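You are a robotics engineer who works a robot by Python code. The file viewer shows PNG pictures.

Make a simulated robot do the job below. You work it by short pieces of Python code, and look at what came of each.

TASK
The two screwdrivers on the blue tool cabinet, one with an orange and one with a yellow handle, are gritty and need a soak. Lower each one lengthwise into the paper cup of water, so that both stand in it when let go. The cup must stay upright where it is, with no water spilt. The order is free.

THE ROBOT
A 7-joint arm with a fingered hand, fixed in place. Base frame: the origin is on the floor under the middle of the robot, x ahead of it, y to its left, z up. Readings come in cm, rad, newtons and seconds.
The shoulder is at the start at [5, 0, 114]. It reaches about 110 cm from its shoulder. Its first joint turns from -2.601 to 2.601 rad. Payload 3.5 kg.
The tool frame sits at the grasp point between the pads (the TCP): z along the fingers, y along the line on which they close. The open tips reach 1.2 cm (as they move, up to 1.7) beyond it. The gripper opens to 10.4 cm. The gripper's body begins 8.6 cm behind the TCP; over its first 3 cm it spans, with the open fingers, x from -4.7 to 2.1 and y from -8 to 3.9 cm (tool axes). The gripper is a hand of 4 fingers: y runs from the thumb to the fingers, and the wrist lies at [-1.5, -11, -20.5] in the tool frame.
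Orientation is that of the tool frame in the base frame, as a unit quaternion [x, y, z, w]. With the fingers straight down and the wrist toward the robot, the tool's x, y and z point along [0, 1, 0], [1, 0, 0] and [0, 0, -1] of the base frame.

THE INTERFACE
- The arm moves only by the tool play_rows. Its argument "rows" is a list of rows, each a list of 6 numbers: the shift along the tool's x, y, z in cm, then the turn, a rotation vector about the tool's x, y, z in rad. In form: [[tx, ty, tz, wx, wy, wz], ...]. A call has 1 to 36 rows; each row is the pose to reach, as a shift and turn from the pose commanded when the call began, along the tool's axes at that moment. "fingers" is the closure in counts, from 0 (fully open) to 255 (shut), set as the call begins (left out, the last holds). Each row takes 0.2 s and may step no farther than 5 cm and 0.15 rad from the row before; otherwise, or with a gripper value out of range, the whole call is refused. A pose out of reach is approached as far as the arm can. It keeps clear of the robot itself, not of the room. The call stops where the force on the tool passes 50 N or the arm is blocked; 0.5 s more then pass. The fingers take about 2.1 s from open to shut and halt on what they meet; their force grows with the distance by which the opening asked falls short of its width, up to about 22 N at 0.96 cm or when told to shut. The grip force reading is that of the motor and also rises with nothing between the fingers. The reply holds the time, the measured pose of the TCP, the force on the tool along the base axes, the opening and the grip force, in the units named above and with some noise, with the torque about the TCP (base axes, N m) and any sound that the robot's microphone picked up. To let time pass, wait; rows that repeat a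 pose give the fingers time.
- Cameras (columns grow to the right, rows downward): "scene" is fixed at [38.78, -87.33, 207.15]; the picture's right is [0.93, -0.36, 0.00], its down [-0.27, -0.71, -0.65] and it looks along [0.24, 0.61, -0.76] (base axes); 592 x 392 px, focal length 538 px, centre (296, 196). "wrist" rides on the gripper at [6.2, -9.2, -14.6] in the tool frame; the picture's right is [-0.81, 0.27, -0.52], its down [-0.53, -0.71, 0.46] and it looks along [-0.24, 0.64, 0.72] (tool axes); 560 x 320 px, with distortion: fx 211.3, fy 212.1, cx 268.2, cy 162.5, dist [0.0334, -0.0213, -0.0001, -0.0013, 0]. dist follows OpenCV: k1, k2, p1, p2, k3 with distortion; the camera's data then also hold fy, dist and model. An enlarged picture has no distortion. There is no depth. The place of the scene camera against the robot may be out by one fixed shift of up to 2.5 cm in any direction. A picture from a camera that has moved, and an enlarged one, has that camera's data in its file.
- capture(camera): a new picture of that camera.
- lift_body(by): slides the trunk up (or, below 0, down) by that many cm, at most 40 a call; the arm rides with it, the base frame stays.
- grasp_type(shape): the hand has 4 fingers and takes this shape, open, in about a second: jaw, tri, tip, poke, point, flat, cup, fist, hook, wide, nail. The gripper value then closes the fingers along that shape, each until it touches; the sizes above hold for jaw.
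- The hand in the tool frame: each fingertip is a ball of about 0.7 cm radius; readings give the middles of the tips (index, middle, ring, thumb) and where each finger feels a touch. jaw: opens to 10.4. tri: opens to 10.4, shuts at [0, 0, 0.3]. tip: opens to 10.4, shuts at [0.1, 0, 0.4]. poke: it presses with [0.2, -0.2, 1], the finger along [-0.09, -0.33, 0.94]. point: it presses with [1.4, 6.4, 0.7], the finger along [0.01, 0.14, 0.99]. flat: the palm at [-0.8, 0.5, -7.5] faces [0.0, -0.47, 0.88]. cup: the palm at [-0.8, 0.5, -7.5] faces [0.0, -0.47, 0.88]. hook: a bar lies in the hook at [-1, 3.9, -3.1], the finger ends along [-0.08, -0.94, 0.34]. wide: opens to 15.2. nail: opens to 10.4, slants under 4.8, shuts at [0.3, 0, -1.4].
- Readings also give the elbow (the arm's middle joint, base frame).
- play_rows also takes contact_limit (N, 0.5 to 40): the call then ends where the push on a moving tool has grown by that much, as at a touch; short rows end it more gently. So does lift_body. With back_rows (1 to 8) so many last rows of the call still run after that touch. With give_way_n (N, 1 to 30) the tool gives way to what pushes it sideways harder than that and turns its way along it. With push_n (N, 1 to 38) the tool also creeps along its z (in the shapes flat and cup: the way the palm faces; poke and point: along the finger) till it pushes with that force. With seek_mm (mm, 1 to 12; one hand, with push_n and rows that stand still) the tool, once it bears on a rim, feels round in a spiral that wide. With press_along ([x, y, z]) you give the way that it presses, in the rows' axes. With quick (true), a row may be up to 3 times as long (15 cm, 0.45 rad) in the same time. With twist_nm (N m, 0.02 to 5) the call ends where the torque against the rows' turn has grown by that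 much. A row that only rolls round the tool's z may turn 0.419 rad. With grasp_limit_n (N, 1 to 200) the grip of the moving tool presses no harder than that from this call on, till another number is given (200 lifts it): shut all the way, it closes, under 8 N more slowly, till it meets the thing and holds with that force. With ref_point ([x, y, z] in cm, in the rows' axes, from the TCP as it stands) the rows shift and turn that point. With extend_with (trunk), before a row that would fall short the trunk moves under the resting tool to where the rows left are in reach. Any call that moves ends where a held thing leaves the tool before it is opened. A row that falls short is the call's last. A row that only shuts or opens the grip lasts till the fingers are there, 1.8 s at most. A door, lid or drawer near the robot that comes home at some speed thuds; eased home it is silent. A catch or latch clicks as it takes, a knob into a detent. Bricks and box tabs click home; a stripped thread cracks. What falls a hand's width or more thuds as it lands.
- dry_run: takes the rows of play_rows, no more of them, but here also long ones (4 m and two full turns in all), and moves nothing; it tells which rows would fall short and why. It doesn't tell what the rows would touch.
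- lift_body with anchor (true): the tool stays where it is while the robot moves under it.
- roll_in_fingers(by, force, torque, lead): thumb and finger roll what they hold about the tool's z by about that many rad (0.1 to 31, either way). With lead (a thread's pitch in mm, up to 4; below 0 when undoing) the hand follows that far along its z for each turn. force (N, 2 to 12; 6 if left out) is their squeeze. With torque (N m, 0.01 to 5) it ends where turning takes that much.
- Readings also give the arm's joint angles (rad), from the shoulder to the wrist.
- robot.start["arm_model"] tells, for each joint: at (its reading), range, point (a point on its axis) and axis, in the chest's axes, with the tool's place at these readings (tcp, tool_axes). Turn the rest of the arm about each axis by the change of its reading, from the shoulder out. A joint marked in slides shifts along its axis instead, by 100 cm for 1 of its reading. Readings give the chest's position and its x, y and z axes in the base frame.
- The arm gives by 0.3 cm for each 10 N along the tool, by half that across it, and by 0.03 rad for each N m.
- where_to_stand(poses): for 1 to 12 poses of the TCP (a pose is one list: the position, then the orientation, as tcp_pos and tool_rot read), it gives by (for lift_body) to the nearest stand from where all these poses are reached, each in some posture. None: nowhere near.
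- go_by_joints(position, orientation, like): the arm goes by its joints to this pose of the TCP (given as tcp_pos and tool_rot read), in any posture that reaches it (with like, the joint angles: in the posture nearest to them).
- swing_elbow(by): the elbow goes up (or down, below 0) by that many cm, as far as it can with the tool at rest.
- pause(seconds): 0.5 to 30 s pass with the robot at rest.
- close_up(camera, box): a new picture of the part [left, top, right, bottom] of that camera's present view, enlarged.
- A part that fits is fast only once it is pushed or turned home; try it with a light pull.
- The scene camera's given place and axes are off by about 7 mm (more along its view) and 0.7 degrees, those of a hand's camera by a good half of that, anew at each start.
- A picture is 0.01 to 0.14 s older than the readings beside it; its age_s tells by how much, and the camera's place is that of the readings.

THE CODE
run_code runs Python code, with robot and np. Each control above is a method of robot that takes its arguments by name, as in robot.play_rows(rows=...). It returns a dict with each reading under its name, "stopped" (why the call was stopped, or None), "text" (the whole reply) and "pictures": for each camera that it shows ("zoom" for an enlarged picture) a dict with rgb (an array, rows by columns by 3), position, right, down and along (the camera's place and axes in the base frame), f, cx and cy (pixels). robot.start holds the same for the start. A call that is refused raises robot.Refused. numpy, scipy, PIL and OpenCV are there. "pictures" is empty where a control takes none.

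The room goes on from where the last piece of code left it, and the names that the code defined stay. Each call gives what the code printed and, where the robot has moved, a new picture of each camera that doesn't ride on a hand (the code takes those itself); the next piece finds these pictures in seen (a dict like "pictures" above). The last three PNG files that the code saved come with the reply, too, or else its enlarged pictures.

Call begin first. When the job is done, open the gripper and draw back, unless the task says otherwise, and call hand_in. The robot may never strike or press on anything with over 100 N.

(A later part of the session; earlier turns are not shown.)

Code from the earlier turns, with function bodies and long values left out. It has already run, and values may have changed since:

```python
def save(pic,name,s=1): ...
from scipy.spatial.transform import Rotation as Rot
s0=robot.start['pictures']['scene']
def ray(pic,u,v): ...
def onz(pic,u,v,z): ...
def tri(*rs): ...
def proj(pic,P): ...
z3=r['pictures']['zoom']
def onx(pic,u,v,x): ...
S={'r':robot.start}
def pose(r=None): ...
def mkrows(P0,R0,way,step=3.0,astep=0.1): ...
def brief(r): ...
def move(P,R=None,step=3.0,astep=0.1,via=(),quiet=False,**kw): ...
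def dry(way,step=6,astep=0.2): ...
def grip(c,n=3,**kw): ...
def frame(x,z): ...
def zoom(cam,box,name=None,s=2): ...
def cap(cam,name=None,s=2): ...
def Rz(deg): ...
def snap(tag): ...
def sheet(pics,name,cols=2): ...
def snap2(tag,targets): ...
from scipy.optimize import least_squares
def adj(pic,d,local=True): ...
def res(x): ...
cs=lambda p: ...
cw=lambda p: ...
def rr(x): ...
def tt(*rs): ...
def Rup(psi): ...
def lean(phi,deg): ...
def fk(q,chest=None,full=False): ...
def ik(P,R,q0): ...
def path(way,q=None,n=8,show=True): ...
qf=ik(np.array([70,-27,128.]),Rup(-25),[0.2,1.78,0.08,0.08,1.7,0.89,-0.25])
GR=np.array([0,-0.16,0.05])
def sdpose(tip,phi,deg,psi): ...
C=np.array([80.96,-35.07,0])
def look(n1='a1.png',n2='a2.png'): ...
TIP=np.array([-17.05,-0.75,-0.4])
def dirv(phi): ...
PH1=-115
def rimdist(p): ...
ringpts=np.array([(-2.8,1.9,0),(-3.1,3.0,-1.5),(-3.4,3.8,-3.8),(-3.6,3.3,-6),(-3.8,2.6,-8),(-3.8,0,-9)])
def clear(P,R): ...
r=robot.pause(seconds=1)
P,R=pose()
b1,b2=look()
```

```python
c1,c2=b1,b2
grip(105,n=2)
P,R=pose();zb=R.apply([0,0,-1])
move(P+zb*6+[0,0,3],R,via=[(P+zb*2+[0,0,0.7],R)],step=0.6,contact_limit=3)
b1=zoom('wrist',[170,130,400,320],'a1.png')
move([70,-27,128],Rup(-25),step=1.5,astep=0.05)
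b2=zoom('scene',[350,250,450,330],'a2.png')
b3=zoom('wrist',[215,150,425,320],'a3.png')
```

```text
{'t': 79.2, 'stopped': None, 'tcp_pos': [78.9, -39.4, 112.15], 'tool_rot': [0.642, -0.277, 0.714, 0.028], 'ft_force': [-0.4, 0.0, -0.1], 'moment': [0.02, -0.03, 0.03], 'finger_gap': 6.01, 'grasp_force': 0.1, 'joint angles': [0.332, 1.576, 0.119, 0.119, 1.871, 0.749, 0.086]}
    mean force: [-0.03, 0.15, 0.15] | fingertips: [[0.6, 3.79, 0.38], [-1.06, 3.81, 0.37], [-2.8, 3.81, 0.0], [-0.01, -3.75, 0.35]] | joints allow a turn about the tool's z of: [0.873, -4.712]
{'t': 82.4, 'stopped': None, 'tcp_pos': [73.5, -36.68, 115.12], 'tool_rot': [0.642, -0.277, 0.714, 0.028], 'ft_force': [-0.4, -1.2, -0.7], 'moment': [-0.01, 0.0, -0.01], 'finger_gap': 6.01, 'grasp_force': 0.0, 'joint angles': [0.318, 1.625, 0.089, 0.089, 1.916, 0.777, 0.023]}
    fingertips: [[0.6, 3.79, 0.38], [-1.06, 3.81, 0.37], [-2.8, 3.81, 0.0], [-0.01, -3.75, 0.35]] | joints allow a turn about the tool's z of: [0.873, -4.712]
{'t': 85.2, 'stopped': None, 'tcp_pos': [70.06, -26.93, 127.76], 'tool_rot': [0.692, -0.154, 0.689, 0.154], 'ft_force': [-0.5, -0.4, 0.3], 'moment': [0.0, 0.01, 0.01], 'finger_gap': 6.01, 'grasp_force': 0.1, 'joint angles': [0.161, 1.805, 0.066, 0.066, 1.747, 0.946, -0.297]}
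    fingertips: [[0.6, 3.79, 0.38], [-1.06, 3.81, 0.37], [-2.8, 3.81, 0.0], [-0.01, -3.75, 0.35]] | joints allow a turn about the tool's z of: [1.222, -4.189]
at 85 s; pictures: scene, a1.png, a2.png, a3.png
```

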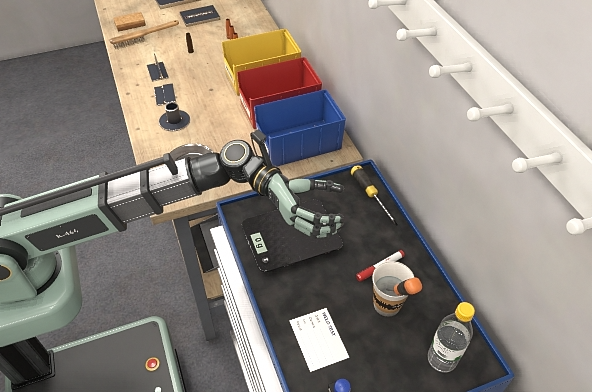

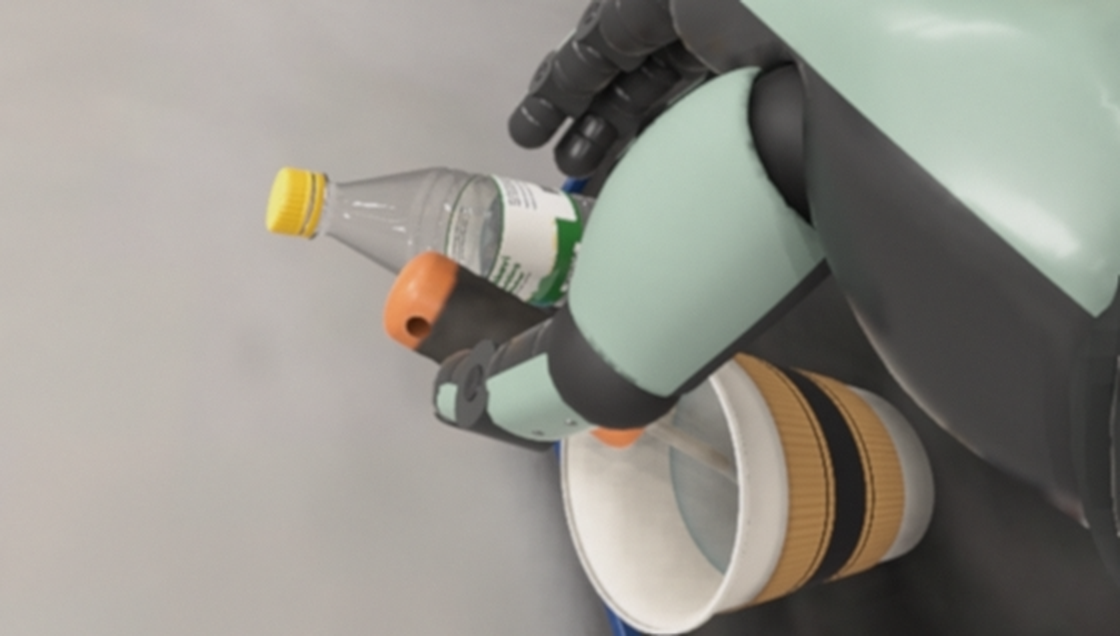

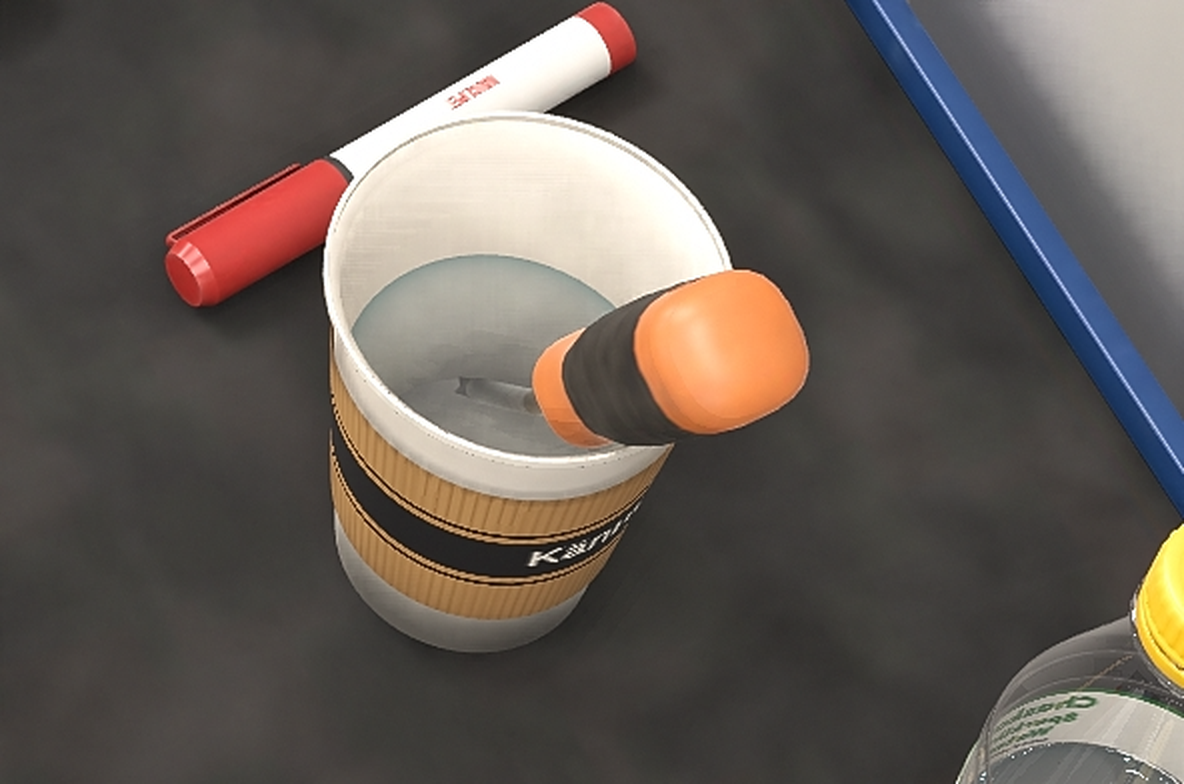

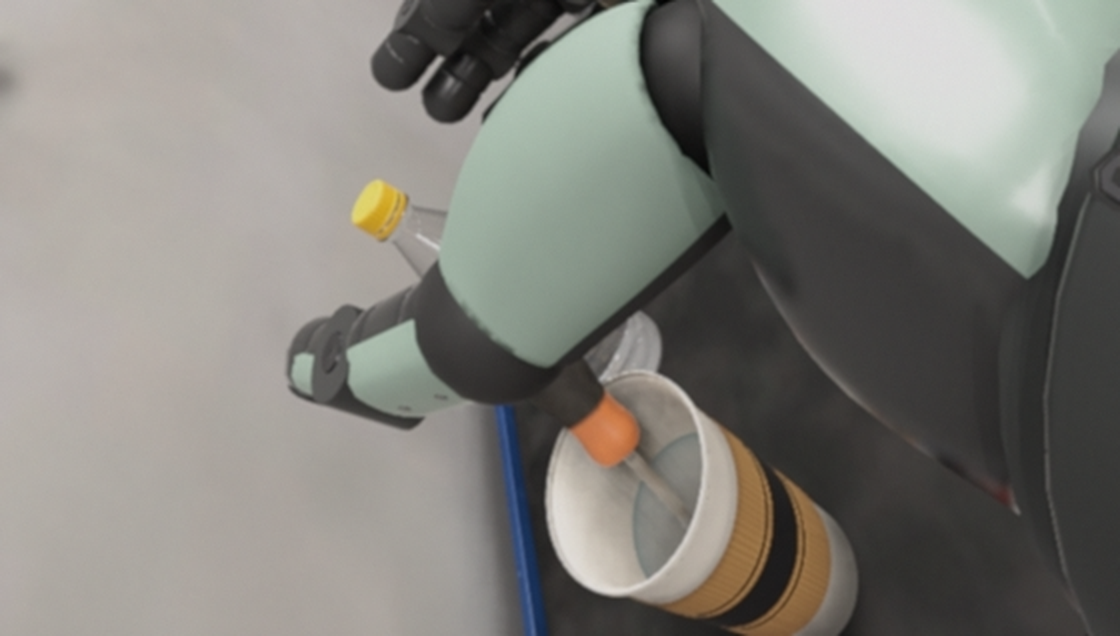

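```python
OT=onz(cs(b2),452/2,385/2,96.5);OB,e=tri(ray(cs(b2),738/2,342/2),ray(cw(b1),398/2,290/2));print(OT-C,OB-C,e,np.linalg.norm(OB-OT))
print(tri(ray(cs(b2),535/2,402/2),ray(cw(b3),628/2,456/2))[0]-C)
QA=np.array([0.672,1.794,0.079,0.079,1.367,-0.833,0.3])
def jpath(qb,n=30):
    q0=np.array(S['r']['joint angles']);P0,R0=pose();pf,rf=fk(q0);way=[]
    for s in np.linspace(0,1,n+1)[1:]:
        p,r=fk(q0+(qb-q0)*s);way.append((p+(P0-pf),r*rf.inv()*R0))
    return move(way[-1][0],way[-1][1],via=way[:-1],step=4,astep=0.14)
jpath(QA)
ydir=np.array([91.35-93.5,5.7+15.56,0]);ydir/=np.linalg.norm(ydir);print(ydir)
a=np.radians(6)
Ry=frame(ydir*np.cos(a)+[0,0,np.sin(a)],[0,0,-1])
path([([78,-8,122],Ry),([91.7,1.7,108],Ry),([91.7,1.7,98],Ry)])
```

```text
[ 1.43  3.58 96.5 ] [  0.238  -6.433 114.546] [0.014231703491494684, 0.014231703491500212] 20.672463993392903
[ -0.079  -1.686 105.519]
{'t': 91.7, 'stopped': None, 'tcp_pos': [70.04, -26.96, 127.94], 'tool_rot': [0.651, 0.269, 0.657, -0.269], 'ft_force': [-0.2, 0.0, -1.0], 'moment': [0.01, 0.02, -0.01], 'finger_gap': 6.01, 'grasp_force': 0.1, 'joint angles': [0.668, 1.794, 0.079, 0.079, 1.368, -0.824, 0.302]}
    fingertips: [[0.6, 3.79, 0.38], [-1.06, 3.81, 0.37], [-2.8, 3.81, 0.0], [-0.01, -3.75, 0.35]] | joints allow a turn about the tool's z of: [2.094, -2.618]
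[-0.101  0.995  0.   ]
[ 0.51  1.92  0.11  0.11  0.87 -1.16  0.03] [ 56.3 -28.5 135.4]
[ 0.2   1.99  0.15  0.15  0.27 -1.39 -0.23] [ 67.4 -12.7 142.3]
[ 0.11  1.87  0.16  0.16  0.22 -1.25 -0.18] [ 74.2  -7.9 135.3]
[ 0.04  1.76  0.19  0.19  0.18 -1.13 -0.13] [ 81.1  -3.  128.3]
[ 0.04  1.69  0.18  0.18  0.19 -1.07 -0.14] [ 81.1  -3.  123.3]
[ 0.04  1.63  0.18  0.18  0.2  -1.   -0.16] [ 81.1  -3.  118.3]
at 92 s; pictures: scene
```

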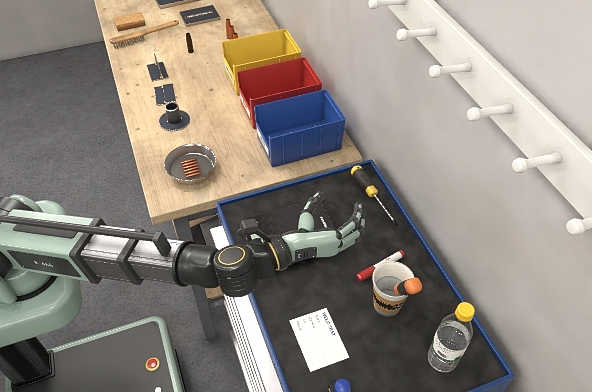

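```python
move([78,-8,122],Ry,step=2,astep=0.08)
move([89,2.1,108],Ry,step=1.5)
move([91.72,2.1,102],Ry,step=0.8,contact_limit=4)
b1=zoom('wrist',[170,120,380,310],'a1.png')
b2=zoom('scene',[325,135,425,225],'a2.png')
```

```text
{'t': 96.4, 'stopped': None, 'tcp_pos': [77.97, -8.17, 122.0], 'tool_rot': [0.669, 0.742, 0.034, -0.039], 'ft_force': [-0.2, 0.0, 0.3], 'moment': [-0.01, 0.02, -0.01], 'finger_gap': 6.01, 'grasp_force': 0.0, 'joint angles': [0.204, 1.99, 0.148, 0.148, 0.269, -1.396, -0.237]}
    fingertips: [[0.6, 3.79, 0.38], [-1.06, 3.81, 0.37], [-2.8, 3.81, 0.0], [-0.01, -3.75, 0.35]] | joints allow a turn about the tool's z of: [1.745, -0.873]
{'t': 99.7, 'stopped': None, 'tcp_pos': [88.91, 1.91, 108.11], 'tool_rot': [0.669, 0.742, 0.034, -0.036], 'ft_force': [0.2, 0.0, -0.2], 'moment': [0.03, 0.0, 0.03], 'finger_gap': 6.01, 'grasp_force': 0.1, 'joint angles': [0.038, 1.765, 0.173, 0.173, 0.182, -1.136, -0.129]}
    fingertips: [[0.6, 3.79, 0.38], [-1.06, 3.81, 0.37], [-2.8, 3.81, 0.0], [-0.01, -3.75, 0.35]] | joints allow a turn about the tool's z of: [1.92, -1.047]
{'t': 102.9, 'stopped': None, 'tcp_pos': [91.75, 2.18, 101.72], 'tool_rot': [0.669, 0.741, 0.037, -0.044], 'ft_force': [-0.4, 0.4, -0.1], 'moment': [0.0, 0.0, -0.03], 'finger_gap': 6.01, 'grasp_force': 0.1, 'joint angles': [0.035, 1.677, 0.183, 0.183, 0.199, -1.054, -0.143]}
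    fingertips: [[0.6, 3.79, 0.38], [-1.06, 3.81, 0.37], [-2.8, 3.81, 0.0], [-0.01, -3.75, 0.35]] | joints allow a turn about the tool's z of: [1.571, -1.222]
at 103 s; pictures: scene, a1.png, a2.png
```

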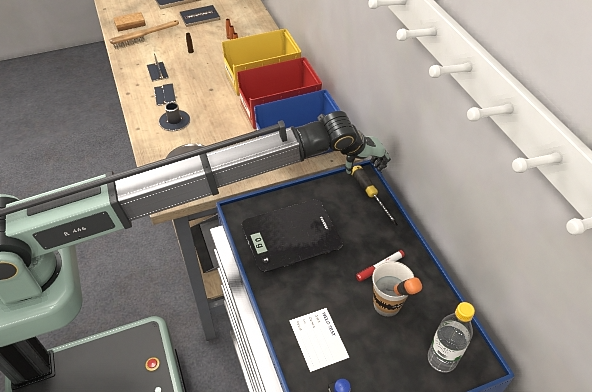

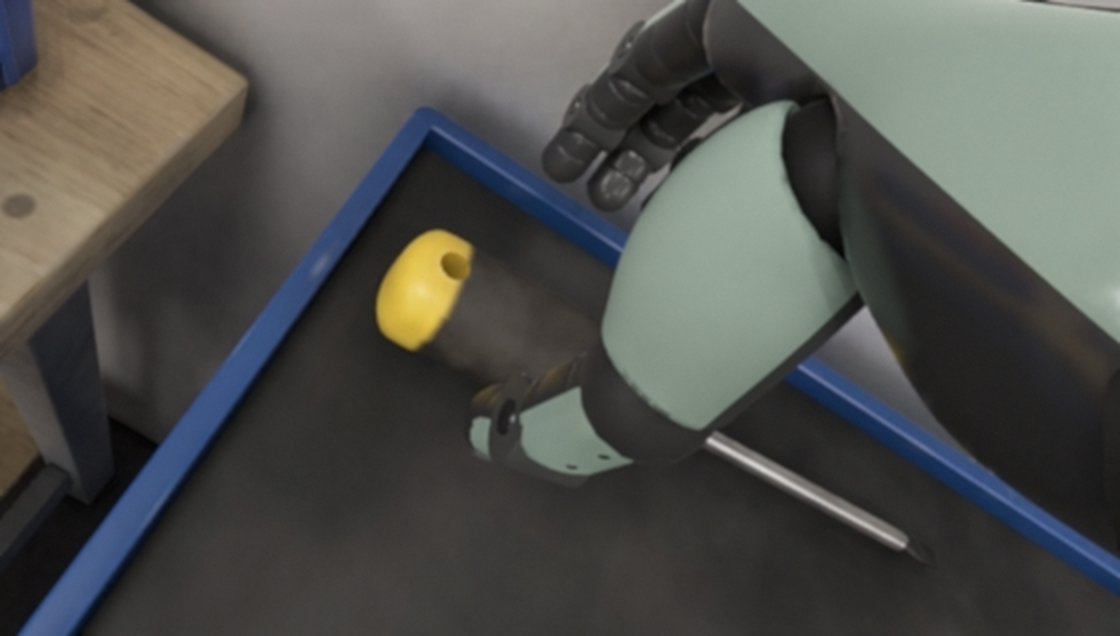

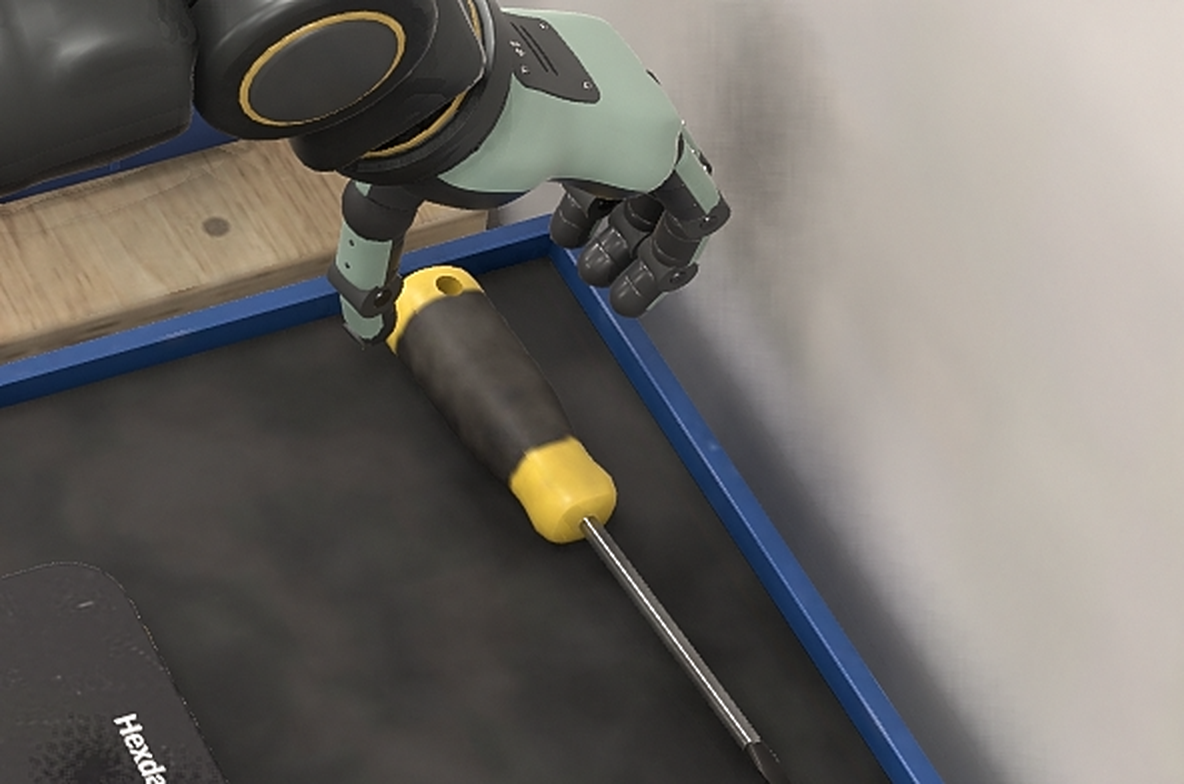

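```python
print(tri(ray(cw(b1),455/2,265/2),ray(cs(b2),450/2,285/2)),tri(ray(cw(b1),905/2,543/2),ray(cs(b2),750/2,744/2)))
move([91.7,2.1,98.6],Ry,step=0.5,contact_limit=3)
r=move([91.7,2.1,97.85],Ry,step=0.15,contact_limit=2.5)
if not r['stopped']:
    grip(150,n=3)
    grip(255,n=6,grasp_limit_n=16)
b1=zoom('wrist',[170,120,380,310],'a1.png')
b2=zoom('scene',[325,140,425,230],'a2.png')
```

```text
(array([91.784,  4.227, 99.297]), [0.04009223387930544, 0.04009223387931289]) (array([ 93.329, -14.013,  96.901]), [0.01106222212447442, 0.011062222124484324])
{'t': 104.7, 'stopped': None, 'tcp_pos': [91.69, 2.09, 98.82], 'tool_rot': [0.669, 0.742, 0.034, -0.038], 'ft_force': [0.9, -0.2, 0.4], 'moment': [0.03, -0.02, 0.04], 'finger_gap': 6.01, 'grasp_force': 0.2, 'joint angles': [0.033, 1.637, 0.182, 0.182, 0.192, -1.011, -0.152]}
    fingertips: [[0.6, 3.79, 0.38], [-1.06, 3.81, 0.37], [-2.8, 3.81, 0.0], [-0.01, -3.75, 0.35]] | joints allow a turn about the tool's z of: [1.745, -1.222]
{'t': 106.5, 'stopped': None, 'tcp_pos': [91.51, 2.21, 97.74], 'tool_rot': [0.672, 0.738, 0.034, -0.036], 'ft_force': [0.8, 0.6, 0.8], 'moment': [0.02, 0.03, -0.01], 'finger_gap': 6.01, 'grasp_force': 0.1, 'joint angles': [0.031, 1.625, 0.18, 0.18, 0.185, -0.995, -0.143]}
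    fingertips: [[0.6, 3.79, 0.38], [-1.06, 3.81, 0.37], [-2.8, 3.81, 0.0], [-0.01, -3.75, 0.35]] | joints allow a turn about the tool's z of: [1.745, -1.222]
{'t': 108.1, 'stopped': None, 'tcp_pos': [91.52, 2.24, 97.72], 'tool_rot': [0.672, 0.738, 0.034, -0.036], 'ft_force': [-0.3, -0.6, 0.3], 'moment': [-0.01, 0.01, 0.02], 'finger_gap': 4.19, 'grasp_force': 0.0, 'joint angles': [0.031, 1.625, 0.18, 0.18, 0.185, -0.995, -0.141]}
    mean force: [0.05, -0.03, -0.07] | fingertips: [[0.58, 2.81, 0.43], [-1.14, 2.82, 0.41], [-2.67, 3.02, -0.05], [0.0, -2.93, 0.27]] | joints allow a turn about the tool's z of: [1.745, -1.222]
{'t': 109.9, 'stopped': None, 'tcp_pos': [91.52, 2.24, 97.71], 'tool_rot': [0.672, 0.738, 0.034, -0.036], 'ft_force': [0.3, -0.3, -0.1], 'moment': [-0.01, -0.05, 0.04], 'finger_gap': 2.7, 'grasp_force': 15.6, 'joint angles': [0.031, 1.625, 0.18, 0.18, 0.185, -0.995, -0.143]}
    mean force: [0.25, 0.11, 0.06] | fingertips: [[0.59, 2.11, 0.4], [-1.1, 2.11, 0.46], [-2.81, 2.08, -0.01], [0.14, -2.12, 0.33]] | touch: [[0.58, 1.64, 0.3], [-1.09, 1.65, 0.29], [-2.75, 1.55, -0.08], [0.15, -1.64, 0.42]] | joints allow a turn about the tool's z of: [1.745, -1.222]
at 110 s; pictures: scene, a1.png, a2.png
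```

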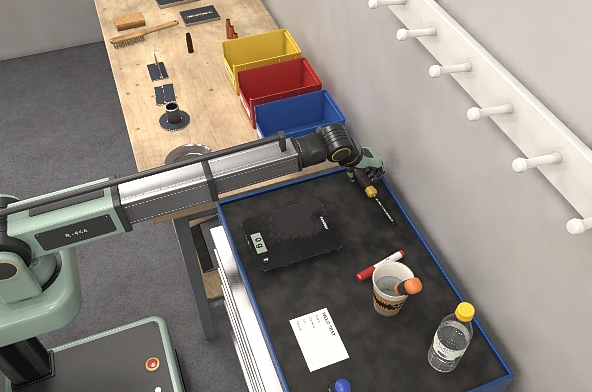

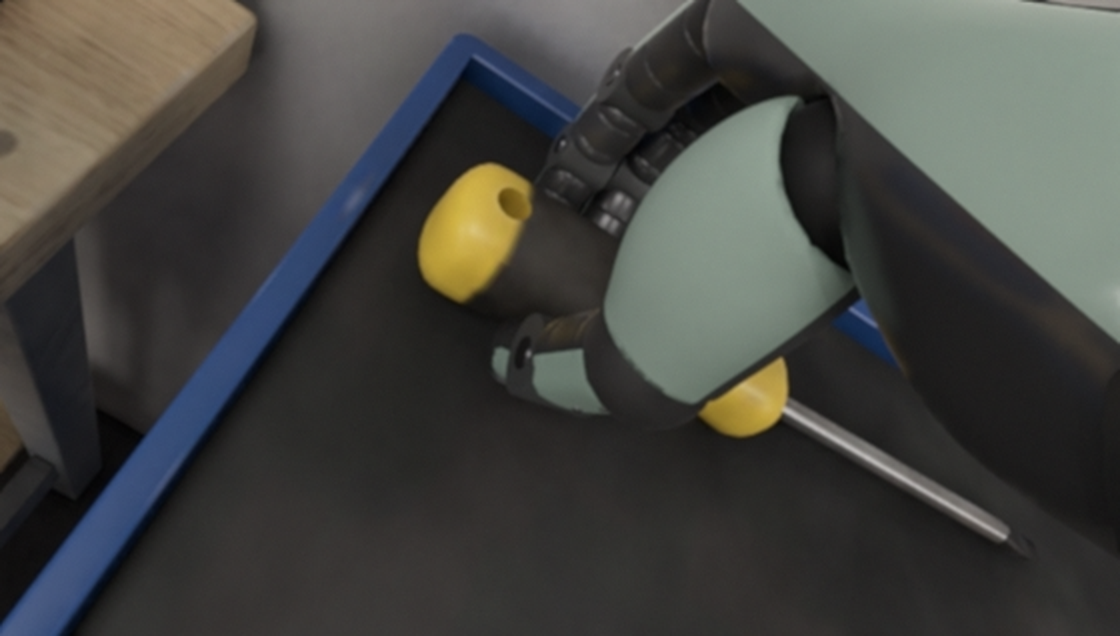

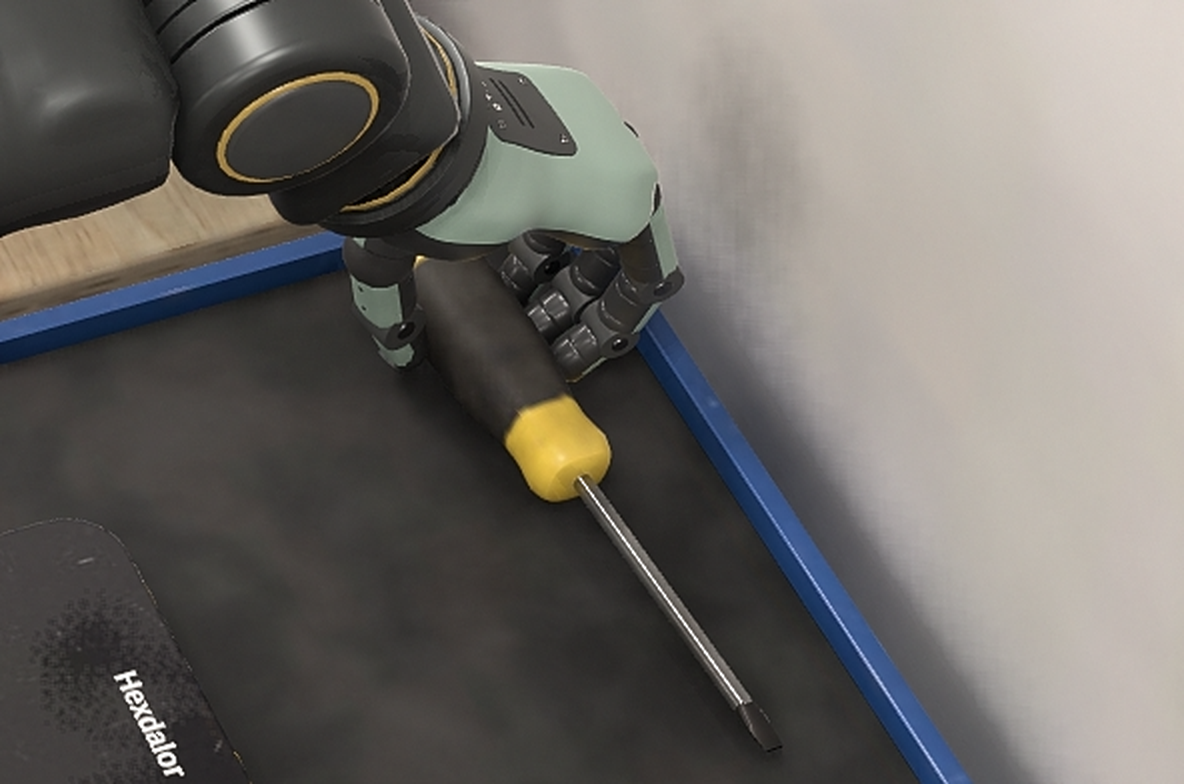

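```python
move([91.0,2.2,103],Ry,step=0.6)
move([80,-2,112],Ry,step=1.2)
r=robot.pause(seconds=1);S['r']=r;brief(r)
b1=zoom('wrist',[190,130,400,320],'a1.png')
P,R=pose();c=proj(cs(s0),P+R.apply([-8,0,0]))
b2=zoom('scene',[c[0]-68,c[1]-48,c[0]+68,c[1]+42],'a2.png')
```

```text
{'t': 112.1, 'stopped': None, 'tcp_pos': [91.2, 2.14, 102.99], 'tool_rot': [0.668, 0.742, 0.035, -0.036], 'ft_force': [-0.5, 0.5, -0.9], 'moment': [0.05, -0.02, 0.02], 'finger_gap': 2.69, 'grasp_force': 15.8, 'joint angles': [0.035, 1.693, 0.18, 0.18, 0.188, -1.065, -0.141]}
    fingertips: [[0.63, 2.03, 0.35], [-1.1, 2.11, 0.46], [-2.68, 2.1, 0.08], [-0.02, -2.11, 0.32]] | touch: [[0.62, 1.59, 0.34], [-1.06, 1.57, 0.41], [-2.71, 1.58, -0.04], [0.03, -1.58, 0.28]] | joints allow a turn about the tool's z of: [1.745, -1.222]
{'t': 115.2, 'stopped': None, 'tcp_pos': [80.0, -2.04, 111.8], 'tool_rot': [0.669, 0.741, 0.035, -0.042], 'ft_force': [0.0, -0.8, -0.7], 'moment': [0.05, 0.02, -0.01], 'finger_gap': 2.69, 'grasp_force': 16.0, 'joint angles': [0.105, 1.845, 0.136, 0.136, 0.222, -1.234, -0.178]}
    fingertips: [[0.63, 2.03, 0.35], [-1.1, 2.11, 0.46], [-2.68, 2.1, 0.08], [-0.02, -2.11, 0.32]] | touch: [[0.59, 1.61, 0.42], [-1.14, 1.62, 0.4], [-2.71, 1.59, -0.01], [-0.01, -1.63, 0.24]] | joints allow a turn about the tool's z of: [1.92, -1.047]
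{'t': 116.2, 'stopped': None, 'tcp_pos': [79.99, -2.02, 111.75], 'tool_rot': [0.669, 0.741, 0.034, -0.042], 'ft_force': [0.6, -0.6, -0.4], 'moment': [0.03, 0.0, -0.04], 'finger_gap': 2.63, 'grasp_force': 15.9, 'joint angles': [0.105, 1.845, 0.136, 0.136, 0.222, -1.234, -0.178]}
    mean force: [0.04, 0.06, -0.8] | fingertips: [[0.63, 2.03, 0.35], [-1.1, 2.11, 0.46], [-2.68, 2.1, 0.08], [-0.02, -2.11, 0.32]] | touch: [[0.63, 1.57, 0.43], [-1.08, 1.59, 0.25], [-2.73, 1.58, -0.1], [-0.04, -1.61, 0.33]]
at 116 s; pictures: scene, a1.png, a2.png
```

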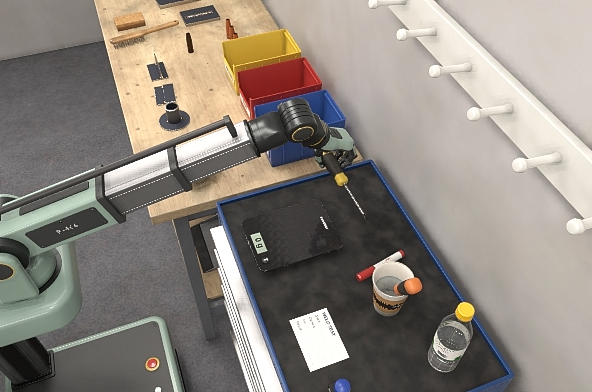

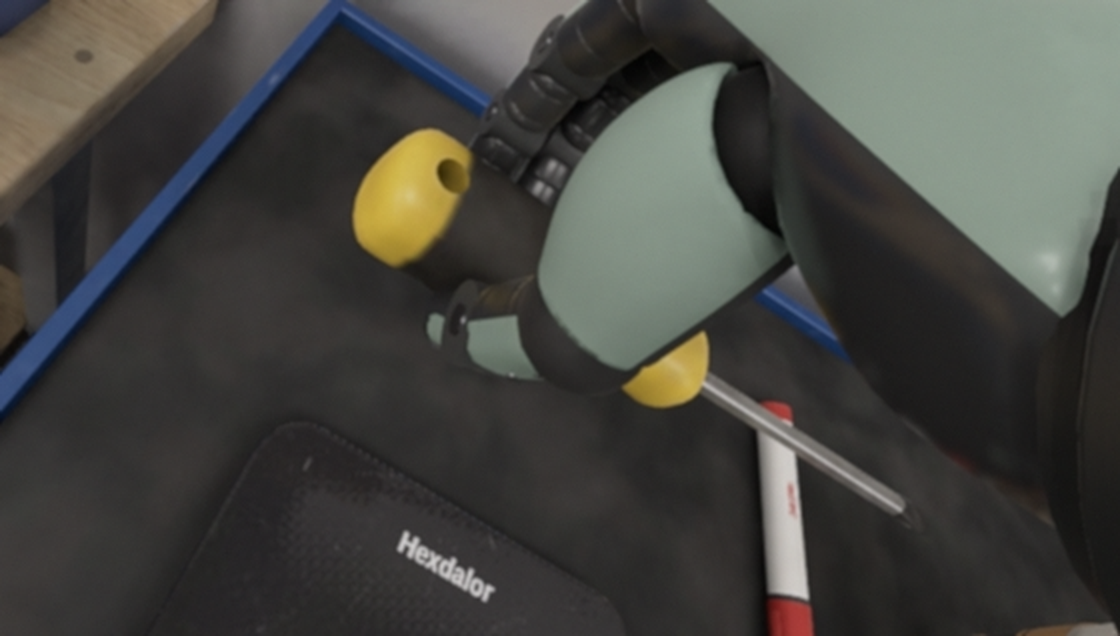

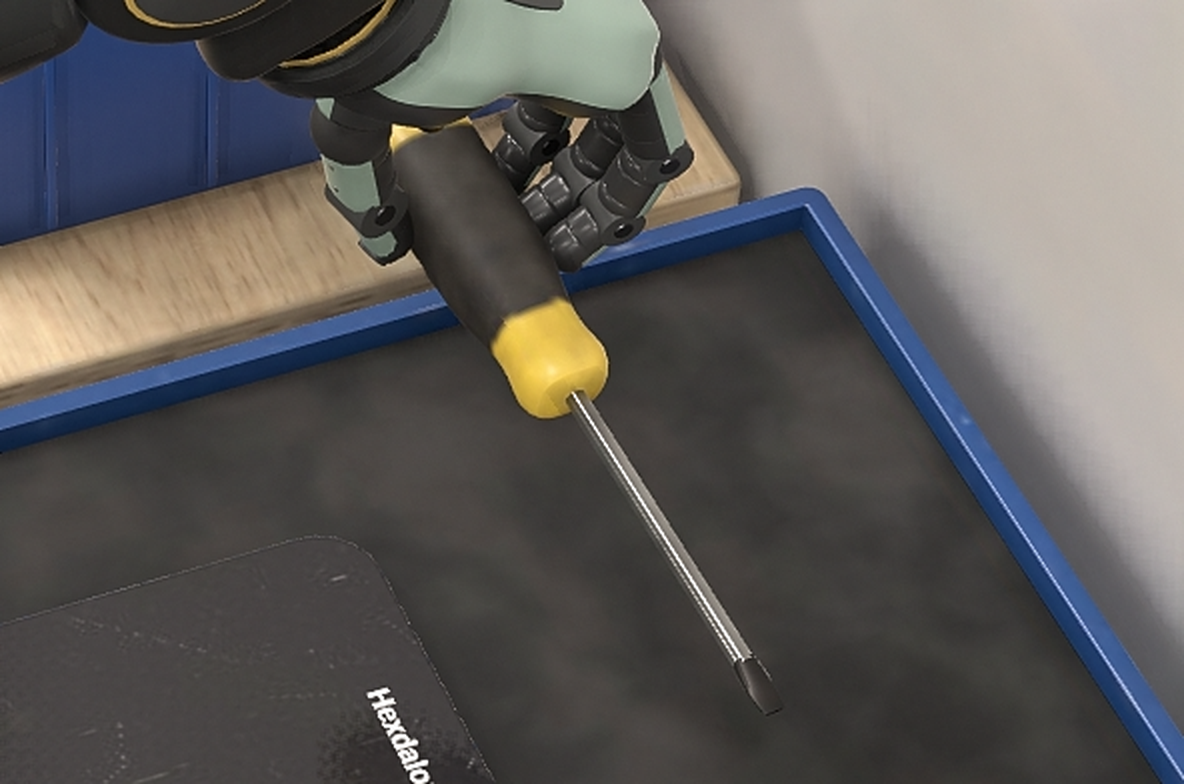

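```python
print('tip',tt(ray(cw(b1),921/2,526/2),ray(cs(b2),773/2,712/2)))
print('shaftend',tt(ray(cw(b1),902/2,507/2),ray(cs(b2),744/2,660/2)))
print('shaftstart',tt(ray(cw(b1),703/2,382/2),ray(cs(b2),576/2,397/2)))
def refr(pic,u,v,z,zw=102.2):
    o,d=ray(pic,u,v);p=o+d*(zw-o[2])/d[2];h=d[:2]/1.33;d2=np.r_[h,-np.sqrt(1-h@h)];return p+d2*(z-zw)/d2[2]
print('orange tip',refr(cs(z3),452/2,385/2,96.5)-C)
planes=[]
for pic,a_,b_ in [(cw(c1),(597,365),(680,410)),(cw(b3),(628,456),(672,504))]:
    o,d1=ray(pic,a_[0]/2,a_[1]/2);_,d2=ray(pic,b_[0]/2,b_[1]/2);planes.append((o,d1,d2))
def f(x):
    T=np.r_[x[:2],96.5]+C;B=x[2:]+C;ax=(B-T)/np.linalg.norm(B-T);out=[]
    for o,d1,d2 in planes:
        for d in(d1,d2):
            n=np.cross(d,ax);out.append((T-o)@n/np.linalg.norm(n))
    return np.r_[out,(T-refr(cs(z3),452/2,385/2,96.5))[:2],B-OB,np.linalg.norm(B-T)-20.5]
s=least_squares(f,[0.7,2.5,.2,-6.4,114.5]);print(s.x,s.fun)
OT2=np.r_[s.x[:2],96.5]+C;OB2=s.x[2:]+C
```

```text
tip (array([-17.92 ,  -0.095,   0.753]), array([ 81.692, -19.673, 109.071]), array([0.07, 0.07]))
shaftend (array([-16.385,  -0.141,   0.328]), array([ 81.499, -18.205, 109.659]), array([0.05, 0.05]))
shaftstart (array([-7.343, -0.322, -0.298]), array([ 80.416,  -9.347, 111.257]), array([0.1, 0.1]))
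orange tip [ 0.75   2.723 96.5  ]
[  0.743   2.759   0.222  -6.505 114.644] [-0.085 -0.082  0.038  0.087 -0.007  0.036 -0.016 -0.072  0.098 -0.121]
at 116 s; pictures: none, as the robot has not moved
```

```python
grip(255,n=2,grasp_limit_n=20)
move([76,-8,124],Ry,step=1.5)
move([70,-25,129],Rup(45),step=1.5,astep=0.05)
qf2=ik(np.array([70,-25,129.]),Rup(-25),qf)
jpath(qf2)
b1=zoom('wrist',[190,130,400,320],'a1.png')
P,R=pose();c=proj(cs(s0),P+R.apply([-7,0,0]))
b2=zoom('scene',[c[0]-68,c[1]-48,c[0]+68,c[1]+42],'a2.png')
```

```text
{'t': 116.7, 'stopped': None, 'tcp_pos': [79.99, -2.02, 111.75], 'tool_rot': [0.669, 0.741, 0.034, -0.042], 'ft_force': [-0.4, 0.0, -0.7], 'moment': [0.05, 0.03, 0.01], 'finger_gap': 2.57, 'grasp_force': 20.2, 'joint angles': [0.105, 1.845, 0.136, 0.136, 0.222, -1.234, -0.178]}
    mean force: [-0.08, -0.02, -1.07] | fingertips: [[0.68, 2.06, 0.39], [-1.1, 2.11, 0.46], [-2.68, 2.1, 0.08], [-0.02, -2.11, 0.32]] | touch: [[0.69, 1.59, 0.36], [-1.08, 1.61, 0.3], [-2.71, 1.53, -0.07], [-0.02, -1.61, 0.27]] | joints allow a turn about the tool's z of: [1.92, -1.047]
{'t': 119.2, 'stopped': None, 'tcp_pos': [75.92, -8.08, 124.37], 'tool_rot': [0.672, 0.739, 0.037, -0.039], 'ft_force': [-0.4, -0.1, -1.6], 'moment': [0.04, 0.0, -0.02], 'finger_gap': 2.61, 'grasp_force': 20.1, 'joint angles': [0.209, 2.032, 0.143, 0.143, 0.269, -1.429, -0.223]}
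    fingertips: [[0.57, 2.02, 0.39], [-1.1, 2.11, 0.46], [-2.68, 2.1, 0.08], [-0.02, -2.11, 0.32]] | touch: [[0.49, 1.63, 0.41], [-1.12, 1.65, 0.3], [-2.69, 1.66, -0.15], [-0.07, -1.63, 0.28]] | joints allow a turn about the tool's z of: [1.745, -0.873]
{'t': 126.5, 'stopped': None, 'tcp_pos': [70.01, -25.09, 128.89], 'tool_rot': [0.653, 0.274, 0.652, -0.271], 'ft_force': [0.3, 0.1, -1.2], 'moment': [0.01, 0.02, -0.03], 'finger_gap': 2.61, 'grasp_force': 20.0, 'joint angles': [0.639, 1.817, 0.075, 0.075, 1.333, -0.813, 0.337]}
    fingertips: [[0.57, 2.02, 0.39], [-0.98, 2.05, 0.34], [-2.68, 2.1, 0.08], [-0.02, -2.11, 0.32]] | touch: [[0.6, 1.57, 0.41], [-0.98, 1.58, 0.27], [-2.7, 1.49, -0.17], [-0.09, -1.64, 0.27]] | joints allow a turn about the tool's z of: [2.269, -2.618]
{'t': 132.9, 'stopped': None, 'tcp_pos': [69.85, -24.7, 129.15], 'tool_rot': [0.692, -0.157, 0.688, 0.151], 'ft_force': [0.2, -0.8, -0.8], 'moment': [0.01, -0.03, 0.01], 'finger_gap': 2.57, 'grasp_force': 19.8, 'joint angles': [0.12, 1.834, 0.066, 0.066, 1.759, 0.988, -0.321]}
    fingertips: [[0.57, 2.02, 0.39], [-1.14, 2.04, 0.31], [-2.78, 2.02, -0.13], [0.09, -2.05, 0.28]] | touch: [[0.67, 1.68, 0.39], [-1.06, 1.57, 0.29], [-2.71, 1.52, -0.08], [0.08, -1.67, 0.33]] | joints allow a turn about the tool's z of: [1.222, -4.189]
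at 133 s; pictures: scene, a1.png, a2.png
```

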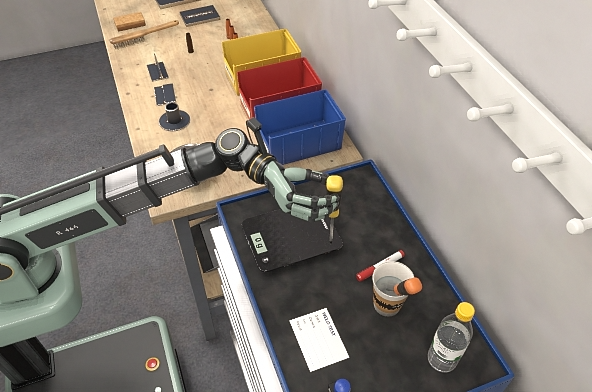

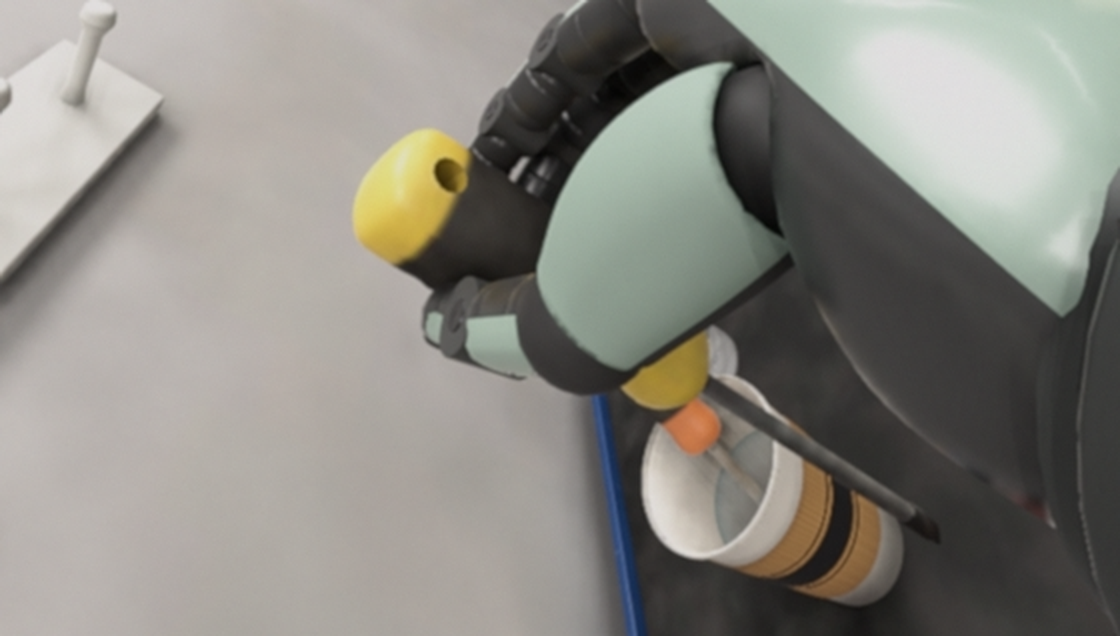

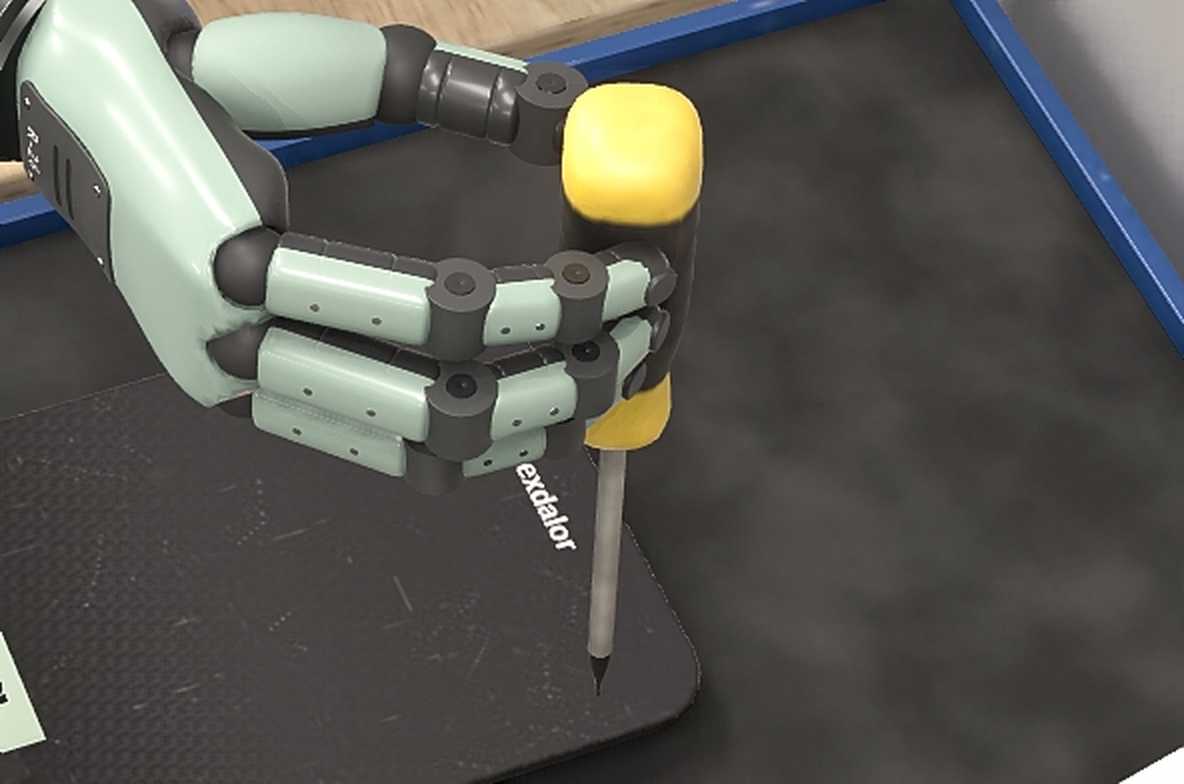

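```python
t1=tt(ray(cw(b1),939/2,536/2),ray(cs(b2),598/2,688/2));print('tip',t1)
print('shaftend',tt(ray(cw(b1),912/2,516/2),ray(cs(b2),601/2,652/2)))
print('butt',tt(ray(cw(b1),378/2,185/2),ray(cs(b2),633/2,128/2)))
TIP=np.array([-18.0,-0.4,0.6]);GR=np.array([0,-0.05,0.1])
oax=(OB2-OT2)/np.linalg.norm(OB2-OT2)
ss=np.arange(0,20.6,0.25);orad=np.interp(ss,[0,10,10.1,10.6,12.3,15,19.5,20.5],[.33,.33,1.3,1.65,1.45,1.85,1.85,1.2]);opts=OT2+ss[:,None]*oax
ys=np.arange(0,21.5,0.25);yrad=np.interp(ys,[0,10.7,10.8,11.3,13,16,20.5,21.5],[.3,.3,1.3,1.55,1.35,1.8,1.8,1.2])
handpts=np.array([(x,y,z) for x in(0.8,-1.2,-3.2) for y,z in[(2.1,0.2),(3.2,-1.5),(4,-3.8),(3.5,-6),(2.8,-8)]]+[(0,-2.1,.3),(0,-3.5,-2),(0,-4.3,-5),(-3.8,0,-9)])
def clear2(P,R,openby=0):
    ax=(GR-TIP)/np.linalg.norm(GR-TIP);yp=P+R.apply(TIP+ys[:,None]*ax)
    D=np.linalg.norm(yp[:,None]-opts[None],axis=2)-yrad[:,None]-orad[None]
    hp=handpts.copy();hp[:,1]+=np.sign(hp[:,1])*openby;hp=P+R.apply(hp)
    H=np.linalg.norm(hp[:,None]-opts[None],axis=2)-0.95-orad[None]
    rad=np.linalg.norm(yp[:,:2]-C[:2],axis=1);wall=2.85+(yp[:,2]-96.3)/10.8*1.35
    w=np.where(yp[:,2]<107.1,wall-rad,[rimdist(p) for p in yp])-yrad
    return dict(sd=round(D.min(),2),hand=round(H.min(),2),cup=round(w[:8].min(),2),rim=round(w[20:].min(),2),handrim=round(min(rimdist(p) for p in hp)-0.95,2),wristz=round((P+R.apply([-1.5,-11,-20.5]))[2],1))
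for tip,phi,deg in [((-1.3,-1.5),80,20),((-1.5,-1.2),70,21),((-1.7,-0.8),60,20),((-1.1,-1.7),85,20),((-1.9,-0.4),50,20),((1.7,-1.0),100,16)]:
    print(tip,phi,deg,clear2(*sdpose(C+[*tip,96.5],phi,deg,-20)))
```

```text
tip (array([-18.212,  -0.385,   0.671]), array([ 70.554, -24.464, 110.937]), array([0.03, 0.03]))
shaftend (array([-16.731,  -0.377,   0.601]), array([ 70.493, -24.455, 112.418]), array([0.1, 0.1]))
butt (array([ 3.02 , -0.163,  0.301]), array([ 70.202, -24.709, 132.169]), array([0.06, 0.06]))
(-1.3, -1.5) 80 20 {'sd': np.float64(0.95), 'hand': np.float64(3.14), 'cup': np.float64(0.59), 'rim': np.float64(0.21), 'handrim': np.float64(3.43), 'wristz': np.float64(107.4)}
(-1.5, -1.2) 70 21 {'sd': np.float64(0.86), 'hand': np.float64(3.27), 'cup': np.float64(0.65), 'rim': np.float64(-0.03), 'handrim': np.float64(3.62), 'wristz': np.float64(108.3)}
(-1.7, -0.8) 60 20 {'sd': np.float64(0.85), 'hand': np.float64(3.03), 'cup': np.float64(0.7), 'rim': np.float64(0.04), 'handrim': np.float64(3.8), 'wristz': np.float64(109.9)}
(-1.1, -1.7) 85 20 {'sd': np.float64(0.9), 'hand': np.float64(3.08), 'cup': np.float64(0.55), 'rim': np.float64(0.31), 'handrim': np.float64(3.32), 'wristz': np.float64(106.9)}
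(-1.9, -0.4) 50 20 {'sd': np.float64(0.87), 'hand': np.float64(2.9), 'cup': np.float64(0.63), 'rim': np.float64(-0.02), 'handrim': np.float64(3.75), 'wristz': np.float64(111.3)}
(1.7, -1.0) 100 16 {'sd': np.float64(0.23), 'hand': np.float64(2.48), 'cup': np.float64(0.6), 'rim': np.float64(0.29), 'handrim': np.float64(3.13), 'wristz': np.float64(107.3)}
at 133 s; pictures: none, as the robot has not moved
```

```python
TIP=np.array([-18.1,-0.38,0.65]);GR=np.array([0,-0.08,0.2]);PS=-20;PH2=73
plan=[((-0.8,1.4,111),6),((-0.8,1.4,108.5),7),((-1.1,0.4,103),11),((-1.25,-1.1,98.3),17),((-1.25,-1.45,96.5),19),((-1.25,-1.5,96.5),21)]
WP=[sdpose(C+list(t),PH2,d,PS) for t,d in plan]
for (Pa,Ra),(Pb,Rb) in zip(WP,WP[1:]):
    for s in(0.5,1): print({k:float(v) for k,v in clear2(Pa+(Pb-Pa)*s,Ra*Rot.from_rotvec((Ra.inv()*Rb).as_rotvec()*s)).items()})
dry(WP)
move(*WP[0],step=1.0,astep=0.04)
move(*WP[1],step=0.6,astep=0.04)
b1,b2=look()
```

```text
{'sd': 3.14, 'hand': 10.34, 'cup': 3.34, 'rim': 7.49, 'handrim': 16.85, 'wristz': 125.2}
{'sd': 2.53, 'hand': 9.39, 'cup': 2.6, 'rim': 6.29, 'handrim': 15.61, 'wristz': 123.9}
{'sd': 1.36, 'hand': 7.32, 'cup': 2.42, 'rim': 3.92, 'handrim': 12.9, 'wristz': 120.6}
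{'sd': 1.25, 'hand': 5.66, 'cup': 2.22, 'rim': 2.45, 'handrim': 10.19, 'wristz': 117.3}
{'sd': 1.02, 'hand': 4.54, 'cup': 1.86, 'rim': 2.46, 'handrim': 7.85, 'wristz': 114.2}
{'sd': 0.86, 'hand': 3.44, 'cup': 1.13, 'rim': 1.31, 'handrim': 5.55, 'wristz': 111.0}
{'sd': 0.78, 'hand': 3.07, 'cup': 0.9, 'rim': 0.8, 'handrim': 4.67, 'wristz': 109.8}
{'sd': 0.7, 'hand': 2.8, 'cup': 0.66, 'rim': 0.53, 'handrim': 3.8, 'wristz': 108.6}
{'sd': 0.68, 'hand': 2.98, 'cup': 0.64, 'rim': 0.36, 'handrim': 3.76, 'wristz': 108.3}
{'sd': 0.66, 'hand': 3.16, 'cup': 0.62, 'rim': 0.19, 'handrim': 3.72, 'wristz': 108.0}
every row is in reach
fingertips at the last pose, as now bent (base frame): [[81.2, -32.2, 114.6], [80.9, -32.9, 113.1], [80.3, -33.2, 111.6], [82.4, -28.8, 112.6]]
{'t': 136.0, 'stopped': None, 'tcp_pos': [80.42, -31.96, 128.97], 'tool_rot': [0.707, -0.083, 0.682, 0.166], 'ft_force': [0.1, 0.0, -1.2], 'moment': [0.01, 0.0, 0.02], 'finger_gap': 2.57, 'grasp_force': 20.2, 'joint angles': [0.241, 1.77, 0.115, 0.115, 1.691, 0.759, -0.333]}
    fingertips: [[0.57, 2.02, 0.39], [-1.14, 2.04, 0.31], [-2.78, 2.02, -0.13], [-0.03, -2.11, 0.32]] | touch: [[0.6, 1.64, 0.45], [-1.13, 1.64, 0.22], [-2.69, 1.52, -0.07], [-0.02, -1.54, 0.31]] | joints allow a turn about the tool's z of: [1.222, -4.189]
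{'t': 137.5, 'stopped': None, 'tcp_pos': [80.55, -31.57, 126.4], 'tool_rot': [0.712, -0.073, 0.678, 0.168], 'ft_force': [0.2, 0.1, -0.8], 'moment': [-0.02, -0.01, -0.02], 'finger_gap': 2.57, 'grasp_force': 20.1, 'joint angles': [0.239, 1.731, 0.113, 0.113, 1.649, 0.749, -0.293]}
    fingertips: [[0.57, 2.02, 0.39], [-1.14, 2.04, 0.31], [-2.78, 2.02, -0.13], [-0.03, -2.11, 0.32]] | touch: [[0.56, 1.61, 0.38], [-1.13, 1.64, 0.31], [-2.72, 1.49, -0.02], [-0.04, -1.56, 0.24]] | joints allow a turn about the tool's z of: [1.222, -4.189]
tip by arm [ 80.018 -33.677 108.415] rel cup [ -0.942   1.393 108.415] px wrist [890.828 518.369] scene [467.208 406.646]
at 137 s; pictures: scene, a1.png, a2.png
```

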